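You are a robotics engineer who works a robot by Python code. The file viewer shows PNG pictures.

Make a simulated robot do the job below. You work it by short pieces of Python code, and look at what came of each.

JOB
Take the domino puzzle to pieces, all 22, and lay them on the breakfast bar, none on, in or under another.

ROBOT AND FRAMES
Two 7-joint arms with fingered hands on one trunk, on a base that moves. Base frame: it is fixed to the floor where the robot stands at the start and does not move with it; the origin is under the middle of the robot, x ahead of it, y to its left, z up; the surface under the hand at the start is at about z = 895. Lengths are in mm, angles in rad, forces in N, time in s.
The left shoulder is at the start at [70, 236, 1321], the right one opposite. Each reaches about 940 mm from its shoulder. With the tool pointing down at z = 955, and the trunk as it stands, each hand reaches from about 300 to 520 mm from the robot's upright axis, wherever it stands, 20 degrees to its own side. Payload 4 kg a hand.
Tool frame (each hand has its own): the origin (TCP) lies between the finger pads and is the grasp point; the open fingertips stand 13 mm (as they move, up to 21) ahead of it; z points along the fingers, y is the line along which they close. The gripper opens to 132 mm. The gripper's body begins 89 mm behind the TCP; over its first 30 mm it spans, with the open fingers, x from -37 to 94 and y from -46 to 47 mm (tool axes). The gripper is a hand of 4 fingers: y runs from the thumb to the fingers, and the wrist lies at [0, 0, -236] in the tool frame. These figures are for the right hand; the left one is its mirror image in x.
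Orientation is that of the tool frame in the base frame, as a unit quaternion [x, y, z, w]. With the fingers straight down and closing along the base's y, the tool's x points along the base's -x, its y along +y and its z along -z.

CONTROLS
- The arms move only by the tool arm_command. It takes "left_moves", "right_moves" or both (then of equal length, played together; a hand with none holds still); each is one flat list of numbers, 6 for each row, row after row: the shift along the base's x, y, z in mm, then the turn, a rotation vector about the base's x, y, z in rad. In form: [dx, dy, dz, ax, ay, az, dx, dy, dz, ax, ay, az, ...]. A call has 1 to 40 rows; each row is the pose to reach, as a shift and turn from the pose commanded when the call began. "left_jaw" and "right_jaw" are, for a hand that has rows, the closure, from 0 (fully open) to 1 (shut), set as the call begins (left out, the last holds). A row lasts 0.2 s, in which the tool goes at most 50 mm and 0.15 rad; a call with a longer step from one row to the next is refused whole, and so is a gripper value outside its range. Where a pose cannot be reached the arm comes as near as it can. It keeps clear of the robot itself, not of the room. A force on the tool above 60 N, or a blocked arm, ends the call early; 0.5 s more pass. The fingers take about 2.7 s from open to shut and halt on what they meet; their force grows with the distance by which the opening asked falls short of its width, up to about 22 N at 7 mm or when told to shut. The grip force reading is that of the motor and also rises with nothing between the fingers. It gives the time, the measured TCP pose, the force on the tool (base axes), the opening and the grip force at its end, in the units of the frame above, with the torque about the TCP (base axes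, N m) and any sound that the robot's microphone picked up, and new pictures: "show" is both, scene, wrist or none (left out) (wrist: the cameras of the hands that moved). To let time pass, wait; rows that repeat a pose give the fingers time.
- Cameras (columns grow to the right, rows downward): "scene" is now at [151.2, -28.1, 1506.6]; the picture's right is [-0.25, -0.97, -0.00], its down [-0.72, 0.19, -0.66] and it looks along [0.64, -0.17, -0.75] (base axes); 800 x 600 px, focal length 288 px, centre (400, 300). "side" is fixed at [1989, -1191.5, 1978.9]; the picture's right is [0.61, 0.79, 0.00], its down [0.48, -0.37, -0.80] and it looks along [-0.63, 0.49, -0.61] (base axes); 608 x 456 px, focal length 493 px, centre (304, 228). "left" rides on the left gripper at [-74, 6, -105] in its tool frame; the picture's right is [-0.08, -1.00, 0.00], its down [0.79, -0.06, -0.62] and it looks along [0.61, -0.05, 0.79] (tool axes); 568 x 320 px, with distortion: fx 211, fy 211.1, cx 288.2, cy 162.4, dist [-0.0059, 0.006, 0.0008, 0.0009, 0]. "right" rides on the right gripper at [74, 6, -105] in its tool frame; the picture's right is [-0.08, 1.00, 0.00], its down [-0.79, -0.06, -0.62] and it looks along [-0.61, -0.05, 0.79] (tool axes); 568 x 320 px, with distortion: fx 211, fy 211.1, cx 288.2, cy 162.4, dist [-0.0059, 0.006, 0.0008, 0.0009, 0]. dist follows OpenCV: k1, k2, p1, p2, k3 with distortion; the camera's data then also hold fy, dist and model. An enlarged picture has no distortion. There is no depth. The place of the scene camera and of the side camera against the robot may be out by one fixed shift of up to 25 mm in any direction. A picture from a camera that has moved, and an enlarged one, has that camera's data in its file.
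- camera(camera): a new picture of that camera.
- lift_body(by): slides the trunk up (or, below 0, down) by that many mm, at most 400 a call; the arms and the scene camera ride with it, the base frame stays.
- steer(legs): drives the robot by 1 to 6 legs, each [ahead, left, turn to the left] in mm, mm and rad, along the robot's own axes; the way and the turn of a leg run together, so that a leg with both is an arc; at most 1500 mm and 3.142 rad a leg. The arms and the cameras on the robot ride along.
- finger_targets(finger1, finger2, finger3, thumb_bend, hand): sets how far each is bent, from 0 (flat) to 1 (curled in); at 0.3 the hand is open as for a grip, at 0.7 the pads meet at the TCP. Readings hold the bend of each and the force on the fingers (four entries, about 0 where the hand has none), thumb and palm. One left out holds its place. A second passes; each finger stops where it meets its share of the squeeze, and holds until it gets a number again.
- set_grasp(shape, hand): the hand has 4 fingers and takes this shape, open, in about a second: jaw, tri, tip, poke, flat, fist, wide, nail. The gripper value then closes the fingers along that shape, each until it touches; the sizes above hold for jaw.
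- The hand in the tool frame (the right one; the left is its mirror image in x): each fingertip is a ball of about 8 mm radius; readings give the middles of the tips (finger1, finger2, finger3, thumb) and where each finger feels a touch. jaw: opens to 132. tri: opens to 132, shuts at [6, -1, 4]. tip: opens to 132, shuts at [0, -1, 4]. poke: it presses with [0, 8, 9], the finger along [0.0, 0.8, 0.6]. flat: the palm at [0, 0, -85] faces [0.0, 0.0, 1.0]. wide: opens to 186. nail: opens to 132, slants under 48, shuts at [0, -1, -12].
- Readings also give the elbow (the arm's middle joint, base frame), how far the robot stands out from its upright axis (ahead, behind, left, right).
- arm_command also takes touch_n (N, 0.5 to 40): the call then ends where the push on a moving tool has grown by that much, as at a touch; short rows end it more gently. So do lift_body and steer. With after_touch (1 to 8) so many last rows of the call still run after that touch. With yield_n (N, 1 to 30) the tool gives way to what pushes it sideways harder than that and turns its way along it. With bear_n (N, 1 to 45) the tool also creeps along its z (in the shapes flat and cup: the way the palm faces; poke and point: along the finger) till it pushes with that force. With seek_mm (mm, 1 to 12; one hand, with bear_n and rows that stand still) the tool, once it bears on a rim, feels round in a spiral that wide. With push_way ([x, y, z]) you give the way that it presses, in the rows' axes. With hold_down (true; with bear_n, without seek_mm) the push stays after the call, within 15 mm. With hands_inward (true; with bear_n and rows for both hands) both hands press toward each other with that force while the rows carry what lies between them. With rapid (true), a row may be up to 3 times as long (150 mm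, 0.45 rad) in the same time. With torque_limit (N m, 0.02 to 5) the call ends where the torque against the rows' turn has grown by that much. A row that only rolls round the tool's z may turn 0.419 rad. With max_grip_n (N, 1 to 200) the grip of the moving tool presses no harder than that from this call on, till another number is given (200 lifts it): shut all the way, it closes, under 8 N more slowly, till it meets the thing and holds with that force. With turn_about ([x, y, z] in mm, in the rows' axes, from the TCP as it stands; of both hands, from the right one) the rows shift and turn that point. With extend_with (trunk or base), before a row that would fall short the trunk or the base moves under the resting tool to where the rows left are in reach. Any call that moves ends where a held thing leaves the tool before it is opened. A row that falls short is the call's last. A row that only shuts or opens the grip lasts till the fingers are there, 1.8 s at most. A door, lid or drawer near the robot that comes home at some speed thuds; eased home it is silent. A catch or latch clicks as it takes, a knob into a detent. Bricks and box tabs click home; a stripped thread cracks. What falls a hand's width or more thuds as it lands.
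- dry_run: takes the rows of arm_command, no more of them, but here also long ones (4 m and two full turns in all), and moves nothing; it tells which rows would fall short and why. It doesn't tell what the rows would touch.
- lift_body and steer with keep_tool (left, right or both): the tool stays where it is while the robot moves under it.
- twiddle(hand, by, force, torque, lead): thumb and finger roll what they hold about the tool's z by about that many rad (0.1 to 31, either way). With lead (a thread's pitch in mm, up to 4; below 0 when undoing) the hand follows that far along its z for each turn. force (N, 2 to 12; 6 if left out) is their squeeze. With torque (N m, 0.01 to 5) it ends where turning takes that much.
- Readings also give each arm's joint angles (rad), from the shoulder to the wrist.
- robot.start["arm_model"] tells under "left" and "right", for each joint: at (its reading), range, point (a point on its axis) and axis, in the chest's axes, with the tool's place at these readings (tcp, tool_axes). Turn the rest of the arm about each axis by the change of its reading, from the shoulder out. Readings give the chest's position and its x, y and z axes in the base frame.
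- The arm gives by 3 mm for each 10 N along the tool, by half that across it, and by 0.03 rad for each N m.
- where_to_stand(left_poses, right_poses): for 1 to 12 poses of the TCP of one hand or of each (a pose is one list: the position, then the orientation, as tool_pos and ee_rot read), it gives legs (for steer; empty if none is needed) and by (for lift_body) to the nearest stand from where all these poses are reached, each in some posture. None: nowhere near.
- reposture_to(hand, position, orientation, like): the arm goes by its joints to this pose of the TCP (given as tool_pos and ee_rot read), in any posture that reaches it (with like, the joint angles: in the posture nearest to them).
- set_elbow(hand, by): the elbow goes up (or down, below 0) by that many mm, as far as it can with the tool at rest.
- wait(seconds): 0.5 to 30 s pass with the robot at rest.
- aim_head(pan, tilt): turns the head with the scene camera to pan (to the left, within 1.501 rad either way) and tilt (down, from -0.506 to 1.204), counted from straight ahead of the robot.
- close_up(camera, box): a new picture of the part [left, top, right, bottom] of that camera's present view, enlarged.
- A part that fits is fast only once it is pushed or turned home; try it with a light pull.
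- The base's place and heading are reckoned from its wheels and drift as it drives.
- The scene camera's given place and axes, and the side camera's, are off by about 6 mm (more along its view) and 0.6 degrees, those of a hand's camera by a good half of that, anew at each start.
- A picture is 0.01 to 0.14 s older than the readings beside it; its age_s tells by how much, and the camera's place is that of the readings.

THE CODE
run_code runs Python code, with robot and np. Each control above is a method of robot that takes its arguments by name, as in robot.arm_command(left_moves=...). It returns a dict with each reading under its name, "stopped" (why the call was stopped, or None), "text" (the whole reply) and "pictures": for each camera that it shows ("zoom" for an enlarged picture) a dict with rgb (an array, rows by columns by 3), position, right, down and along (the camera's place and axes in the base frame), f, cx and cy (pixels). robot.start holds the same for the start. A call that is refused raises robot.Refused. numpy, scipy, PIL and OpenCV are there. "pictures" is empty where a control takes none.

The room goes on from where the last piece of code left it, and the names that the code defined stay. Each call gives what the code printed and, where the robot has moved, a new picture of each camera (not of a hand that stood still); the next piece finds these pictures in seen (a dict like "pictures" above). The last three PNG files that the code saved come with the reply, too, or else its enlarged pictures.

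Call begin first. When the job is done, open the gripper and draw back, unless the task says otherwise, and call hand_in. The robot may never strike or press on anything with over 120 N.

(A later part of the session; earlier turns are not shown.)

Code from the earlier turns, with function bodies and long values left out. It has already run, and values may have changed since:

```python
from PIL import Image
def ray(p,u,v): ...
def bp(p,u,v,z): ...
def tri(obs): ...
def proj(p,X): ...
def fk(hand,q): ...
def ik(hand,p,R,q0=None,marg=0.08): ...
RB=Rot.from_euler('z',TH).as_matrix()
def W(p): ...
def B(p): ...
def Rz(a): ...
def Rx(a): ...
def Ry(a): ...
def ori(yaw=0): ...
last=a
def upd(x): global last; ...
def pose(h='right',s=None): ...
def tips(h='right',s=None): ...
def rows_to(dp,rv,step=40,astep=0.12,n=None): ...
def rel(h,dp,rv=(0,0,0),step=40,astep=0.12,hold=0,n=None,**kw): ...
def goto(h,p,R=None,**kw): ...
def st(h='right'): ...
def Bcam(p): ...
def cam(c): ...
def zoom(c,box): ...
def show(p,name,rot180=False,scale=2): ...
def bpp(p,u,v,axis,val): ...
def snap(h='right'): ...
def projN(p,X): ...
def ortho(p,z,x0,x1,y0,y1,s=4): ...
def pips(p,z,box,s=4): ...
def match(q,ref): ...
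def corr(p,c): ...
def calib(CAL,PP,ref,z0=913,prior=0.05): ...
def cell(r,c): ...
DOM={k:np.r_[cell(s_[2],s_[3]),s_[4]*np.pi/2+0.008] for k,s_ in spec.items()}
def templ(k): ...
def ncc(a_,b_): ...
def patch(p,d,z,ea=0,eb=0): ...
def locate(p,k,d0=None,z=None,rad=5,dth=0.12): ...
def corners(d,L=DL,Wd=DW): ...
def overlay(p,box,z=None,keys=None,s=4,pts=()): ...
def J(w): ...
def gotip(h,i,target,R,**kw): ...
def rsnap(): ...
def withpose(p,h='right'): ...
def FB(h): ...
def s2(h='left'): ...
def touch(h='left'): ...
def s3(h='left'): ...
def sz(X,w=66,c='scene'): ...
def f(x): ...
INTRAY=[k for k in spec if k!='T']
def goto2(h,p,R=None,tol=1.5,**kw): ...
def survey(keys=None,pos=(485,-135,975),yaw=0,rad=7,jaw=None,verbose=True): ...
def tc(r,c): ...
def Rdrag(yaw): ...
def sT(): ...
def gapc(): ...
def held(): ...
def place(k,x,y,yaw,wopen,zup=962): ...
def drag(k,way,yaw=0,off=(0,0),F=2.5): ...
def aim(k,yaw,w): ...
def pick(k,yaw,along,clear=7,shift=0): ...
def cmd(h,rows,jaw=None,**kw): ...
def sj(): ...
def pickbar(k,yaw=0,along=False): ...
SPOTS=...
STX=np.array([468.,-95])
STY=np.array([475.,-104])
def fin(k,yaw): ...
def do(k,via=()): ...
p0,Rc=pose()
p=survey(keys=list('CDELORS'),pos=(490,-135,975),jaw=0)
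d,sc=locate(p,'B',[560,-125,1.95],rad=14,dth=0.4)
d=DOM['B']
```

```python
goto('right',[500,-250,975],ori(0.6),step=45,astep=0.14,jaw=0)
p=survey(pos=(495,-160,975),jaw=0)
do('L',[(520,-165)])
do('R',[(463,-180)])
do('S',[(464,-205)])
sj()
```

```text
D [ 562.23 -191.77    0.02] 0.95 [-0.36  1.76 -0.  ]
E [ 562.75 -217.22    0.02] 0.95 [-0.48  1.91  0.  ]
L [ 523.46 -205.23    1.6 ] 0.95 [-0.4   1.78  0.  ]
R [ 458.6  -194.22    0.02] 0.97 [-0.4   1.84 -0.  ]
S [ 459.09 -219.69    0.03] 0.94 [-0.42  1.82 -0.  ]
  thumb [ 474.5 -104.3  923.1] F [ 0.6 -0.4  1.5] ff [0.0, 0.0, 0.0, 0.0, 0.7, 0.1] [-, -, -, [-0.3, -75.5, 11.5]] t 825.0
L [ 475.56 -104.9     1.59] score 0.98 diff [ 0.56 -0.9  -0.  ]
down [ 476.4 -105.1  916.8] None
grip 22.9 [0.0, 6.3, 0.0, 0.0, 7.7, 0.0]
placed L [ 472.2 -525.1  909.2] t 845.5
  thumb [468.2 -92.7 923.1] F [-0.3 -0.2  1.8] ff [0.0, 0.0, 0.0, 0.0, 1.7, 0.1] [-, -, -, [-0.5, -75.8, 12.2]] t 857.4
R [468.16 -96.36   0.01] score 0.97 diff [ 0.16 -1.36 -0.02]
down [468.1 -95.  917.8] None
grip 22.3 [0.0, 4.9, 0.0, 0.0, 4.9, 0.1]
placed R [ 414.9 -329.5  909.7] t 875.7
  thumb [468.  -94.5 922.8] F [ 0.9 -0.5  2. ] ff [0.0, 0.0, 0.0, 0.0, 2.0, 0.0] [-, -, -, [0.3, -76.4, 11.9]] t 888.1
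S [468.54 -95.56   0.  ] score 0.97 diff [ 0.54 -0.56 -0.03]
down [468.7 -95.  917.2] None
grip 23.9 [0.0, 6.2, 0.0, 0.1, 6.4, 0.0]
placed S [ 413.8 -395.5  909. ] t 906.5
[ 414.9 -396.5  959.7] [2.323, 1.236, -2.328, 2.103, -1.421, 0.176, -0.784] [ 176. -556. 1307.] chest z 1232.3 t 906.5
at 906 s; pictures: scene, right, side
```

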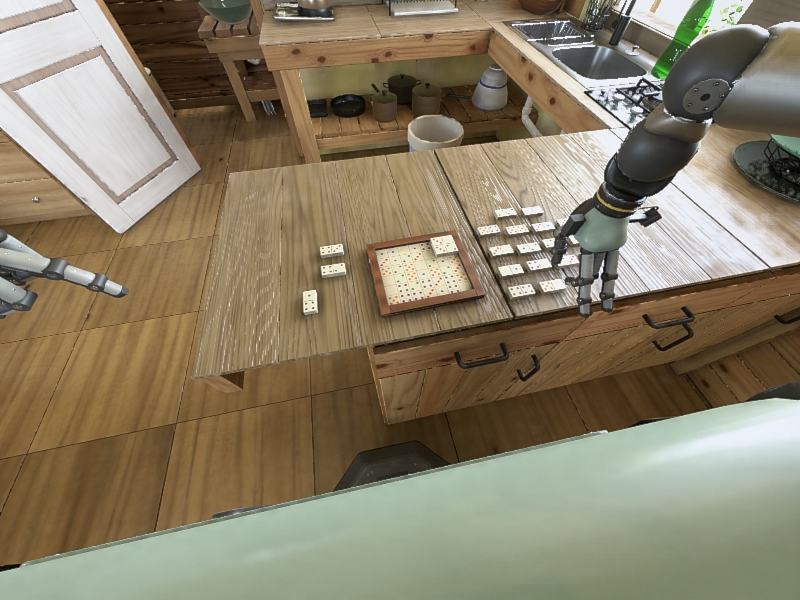

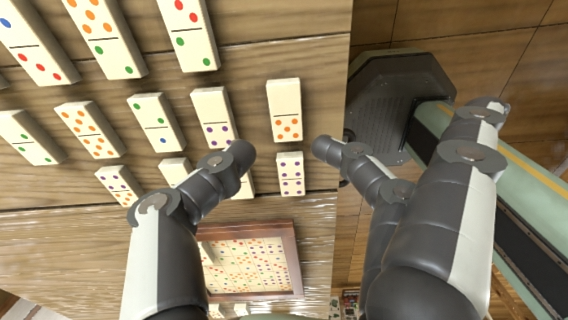

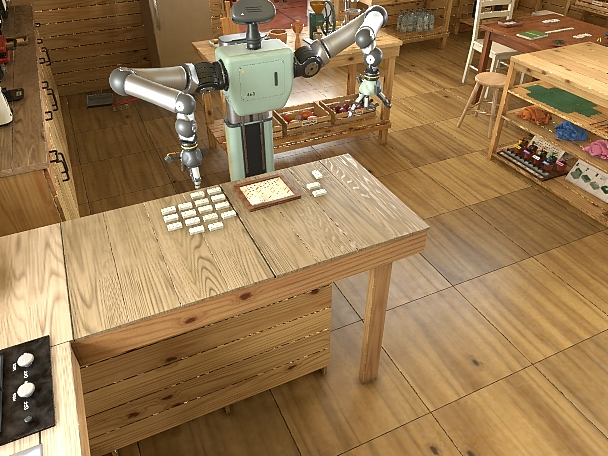

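```python
goto('right',[500,-250,975],ori(0.6),step=45,astep=0.14,jaw=0)
p=survey(pos=(520,-170,972),jaw=0)
do('D',[(553,-175)])
goto('right',[500,-250,975],ori(0.6),step=45,astep=0.14,jaw=0)
p=survey(pos=(520,-180,972),jaw=0)
do('E',[(553,-200)])
sj();print(INTRAY,SPOTS)
```

```text
D [ 562.88 -192.78    0.02] 0.95 [ 0.65 -1.01  0.  ]
E [ 563.37 -218.39    0.02] 0.95 [ 0.62 -1.17 -0.  ]
  thumb [467.7 -97.1 923.6] F [-1.1  0.6  2.4] ff [0.1, 0.1, 0.0, 0.1, 2.5, 0.0] [-, -, -, [-0.7, -76.1, 11.1]] t 922.2
D [467.69 -93.86   0.01] score 0.97 diff [-0.31  1.14 -0.01]
down [468.7 -93.3 918.1] None
grip 21.2 [0.0, 7.0, 0.0, 0.0, 7.0, 0.1]
placed D [ 414.  -460.1  908.8] t 940.8
E [ 563.59 -216.83    0.03] 0.96 [0.22 1.55 0.01]
  thumb [466.5 -93.6 922.7] F [1.  0.4 2.7] ff [0.0, 0.0, 0.0, 0.0, 2.3, 0.0] [-, -, -, [0.3, -78.2, 11.0]] t 955.8
E [466.46 -95.45   0.02] score 0.97 diff [-1.54 -0.45 -0.  ]
down [465.  -94.8 917.2] None
grip 22.2 [0.0, 6.3, 0.1, 0.0, 6.4, 0.1]
NOTE: right hand out of reach, approached as far as the arm can: row 12 (row 12: joint 3, 5 at its end (1 is at the shoulder); short by 33.0 mm and 0.105 rad)
NOTE: right hand out of reach, approached as far as the arm can: row 3 (row 3: joint 3, 5 at its end (1 is at the shoulder); short by 13.0 mm and 0.0 rad)
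placed E [ 415.6 -523.1  908.9] t 975.2
[ 414.3 -523.8  946.3] [2.47, 1.403, -2.515, 1.801, -1.48, 0.115, -1.244] [ 132. -574. 1282.] chest z 1237.3 t 975.2
[] []
at 975 s; pictures: scene, right, side
```

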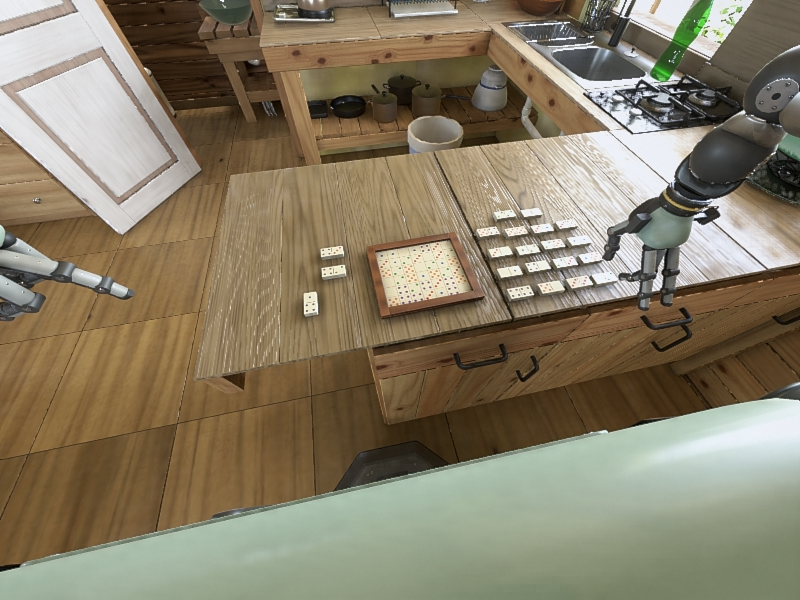

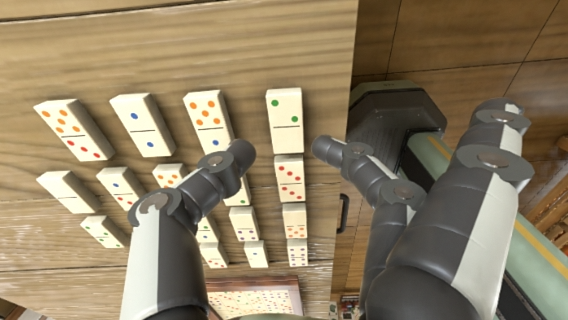

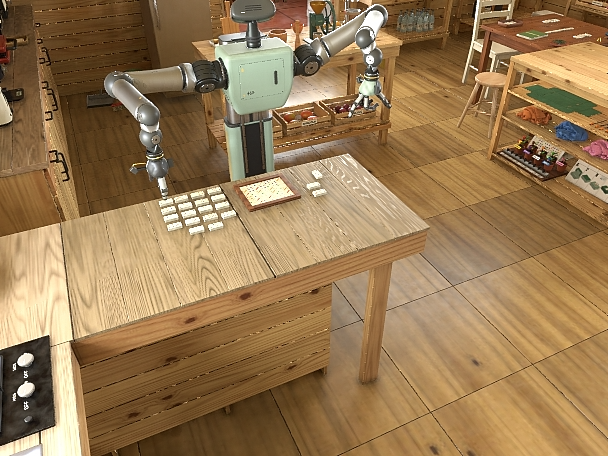

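```python
upd(robot.lift_body(by=60));sj()
goto('right',[480,-380,1010],ori(np.pi/2),step=30,jaw=0);sj()
goto('right',[490,-200,1000],ori(0.3),step=40,astep=0.14)
goto('right',[470,-141,965],ori(0),step=30);p=rsnap()
z1=zoom('right',[150,30,430,188]);show(z1,'tray.png',True)
u,v=projN(p,np.array([585.,-52,903]));z2=zoom('right',[u-48,v-27,u+48,v+27]);show(z2,'corner.png',True)
```

```text
[ 415.1 -523.8 1005.8] [2.506, 1.395, -2.562, 1.803, -1.466, 0.124, -1.243] [ 133. -572. 1346.] chest z 1296.5 t 976.5
[ 479.  -378.7 1011.4] [2.21, 1.012, -2.356, 1.895, -1.262, 0.239, -0.782] [ 243. -519. 1401.] chest z 1299.3 t 978.2
at 983 s; pictures: scene, right, left, side, tray.png, corner.png
```

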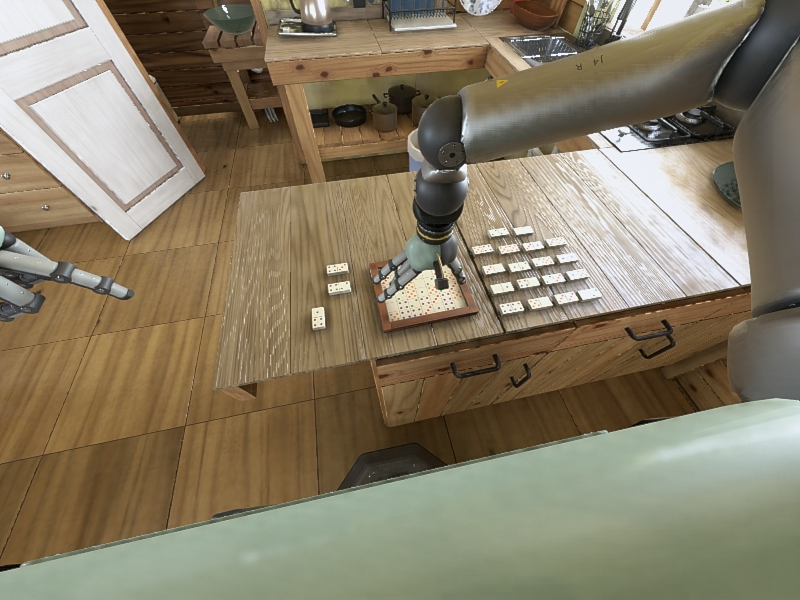

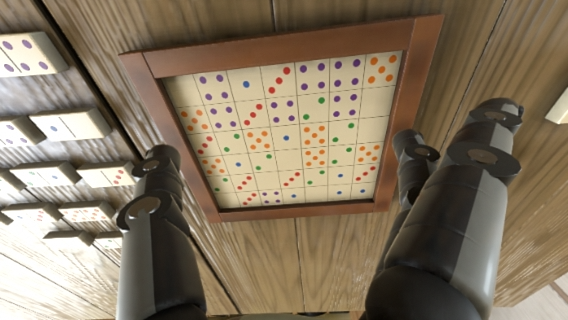

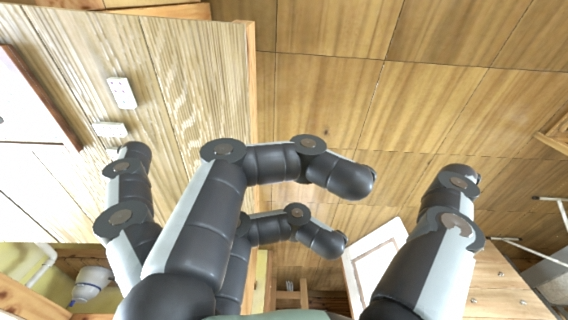

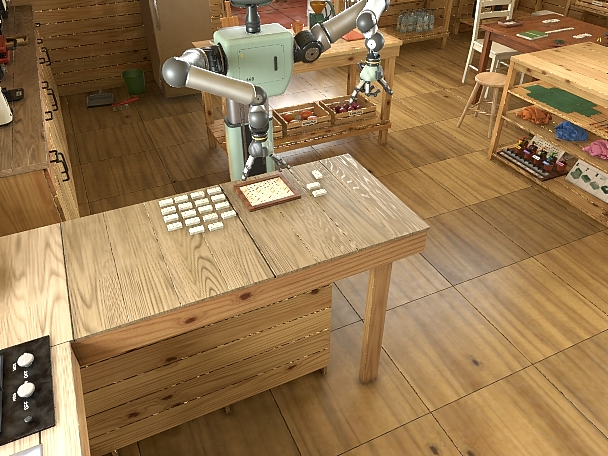

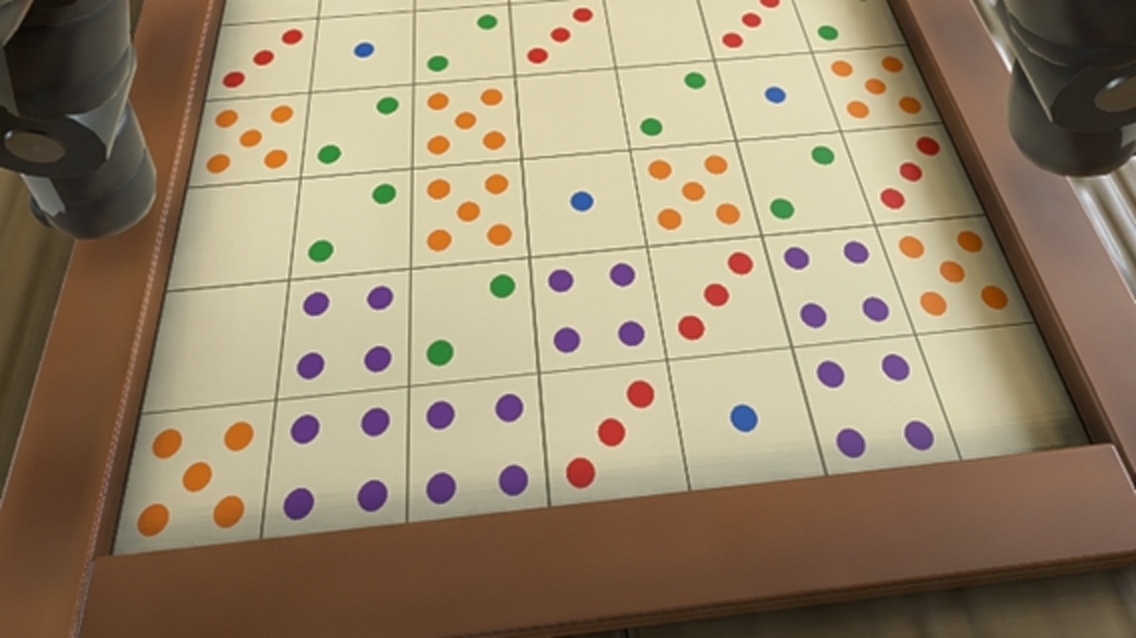

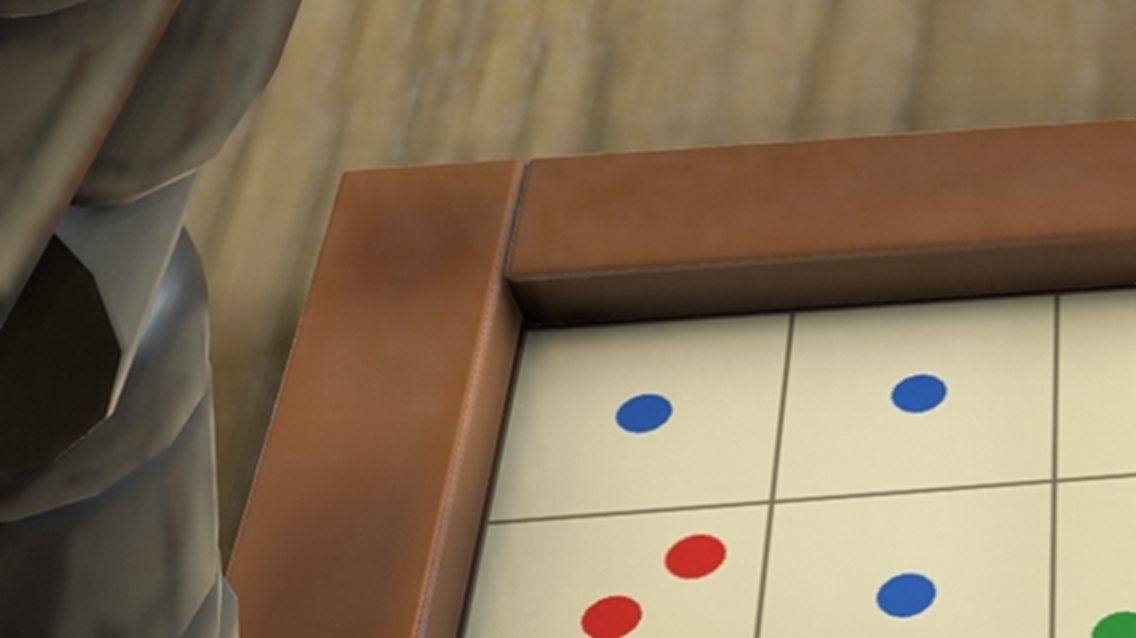

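```python
goto('right',[480,-200,1080],ori(0),step=35)
p0,Rc=pose();print(robot.dry_run(right_moves=[float(v) for v in np.r_[RB@(np.array([440,-300,1110])-p0),0,0,0]])['text'].split('\n')[0])
goto('right',[440,-300,1110],ori(0),step=35);sj()
upd(robot.set_grasp(shape='jaw',hand='right'));upd(robot.set_grasp(shape='jaw',hand='left'))
upd(robot.lift_body(by=80))
upd(robot.wait(seconds=5));print(last['right_width'],last['left_width'],pose()[0],pose('left')[0])
z1=zoom('scene',[290,220,630,400]);z2=zoom('side',[145,140,355,260])
p=rsnap()
```

```text
every row is in reach
[ 440.  -300.2 1107.4] [2.433, 0.927, -2.257, 2.124, -1.356, 0.426, 1.07] [ 227. -500. 1457.] chest z 1296.9 t 985.6
132.2 131.5 [ 441.189 -301.313 1187.6  ] [ 398.911  376.764 1231.2  ]
at 994 s; pictures: scene, right, left, side, 944_zoom.png, 945_zoom.png
```

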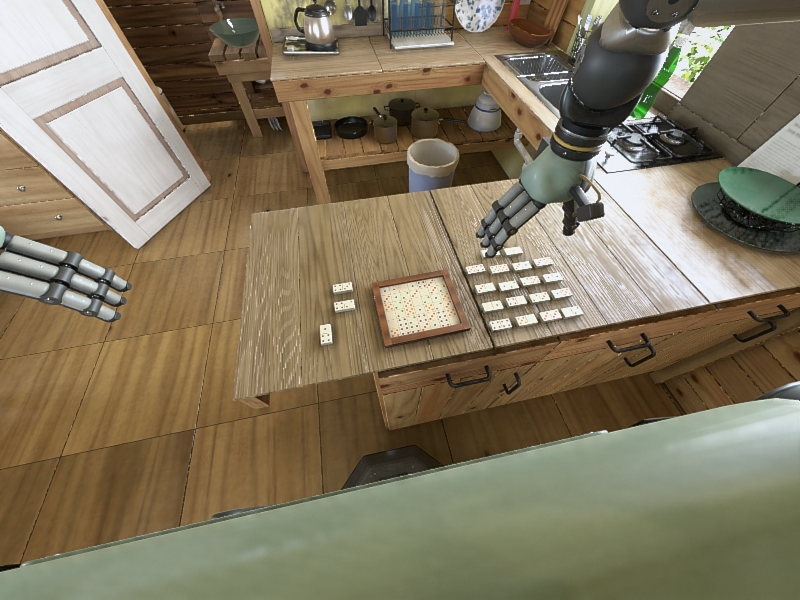

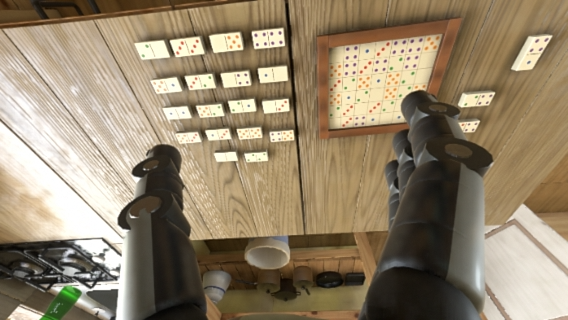

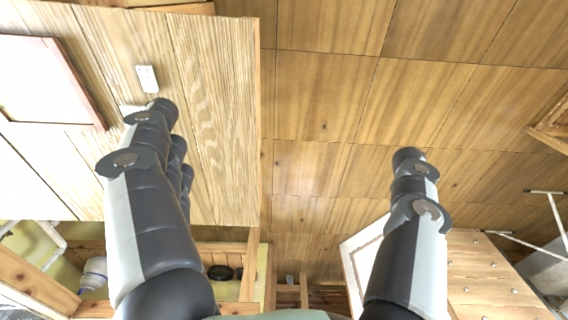

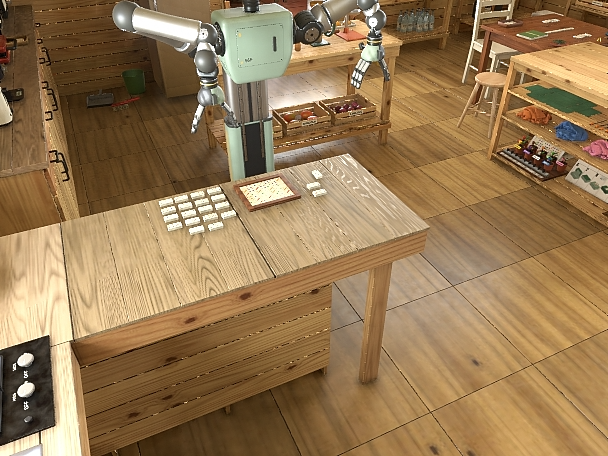

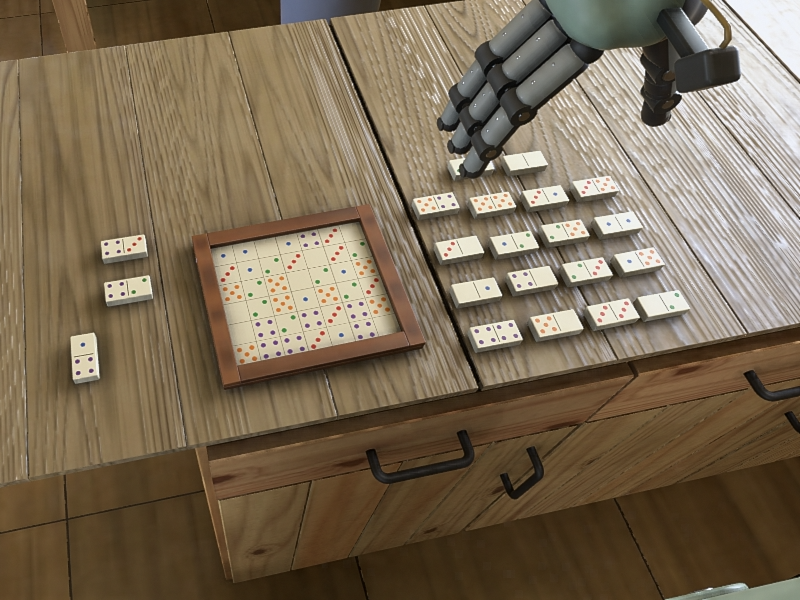

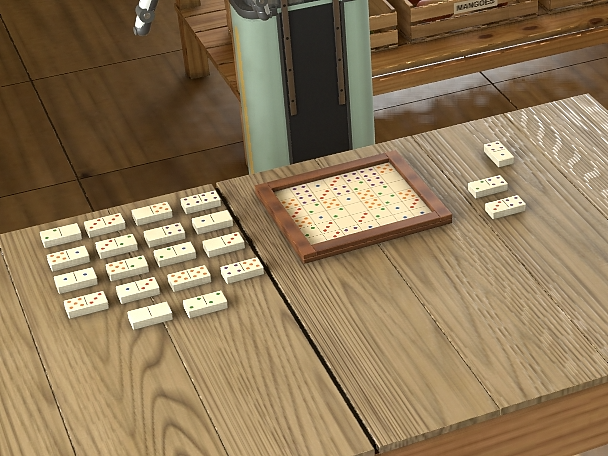

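Request:
hand_in()

```text
Handed in.
```

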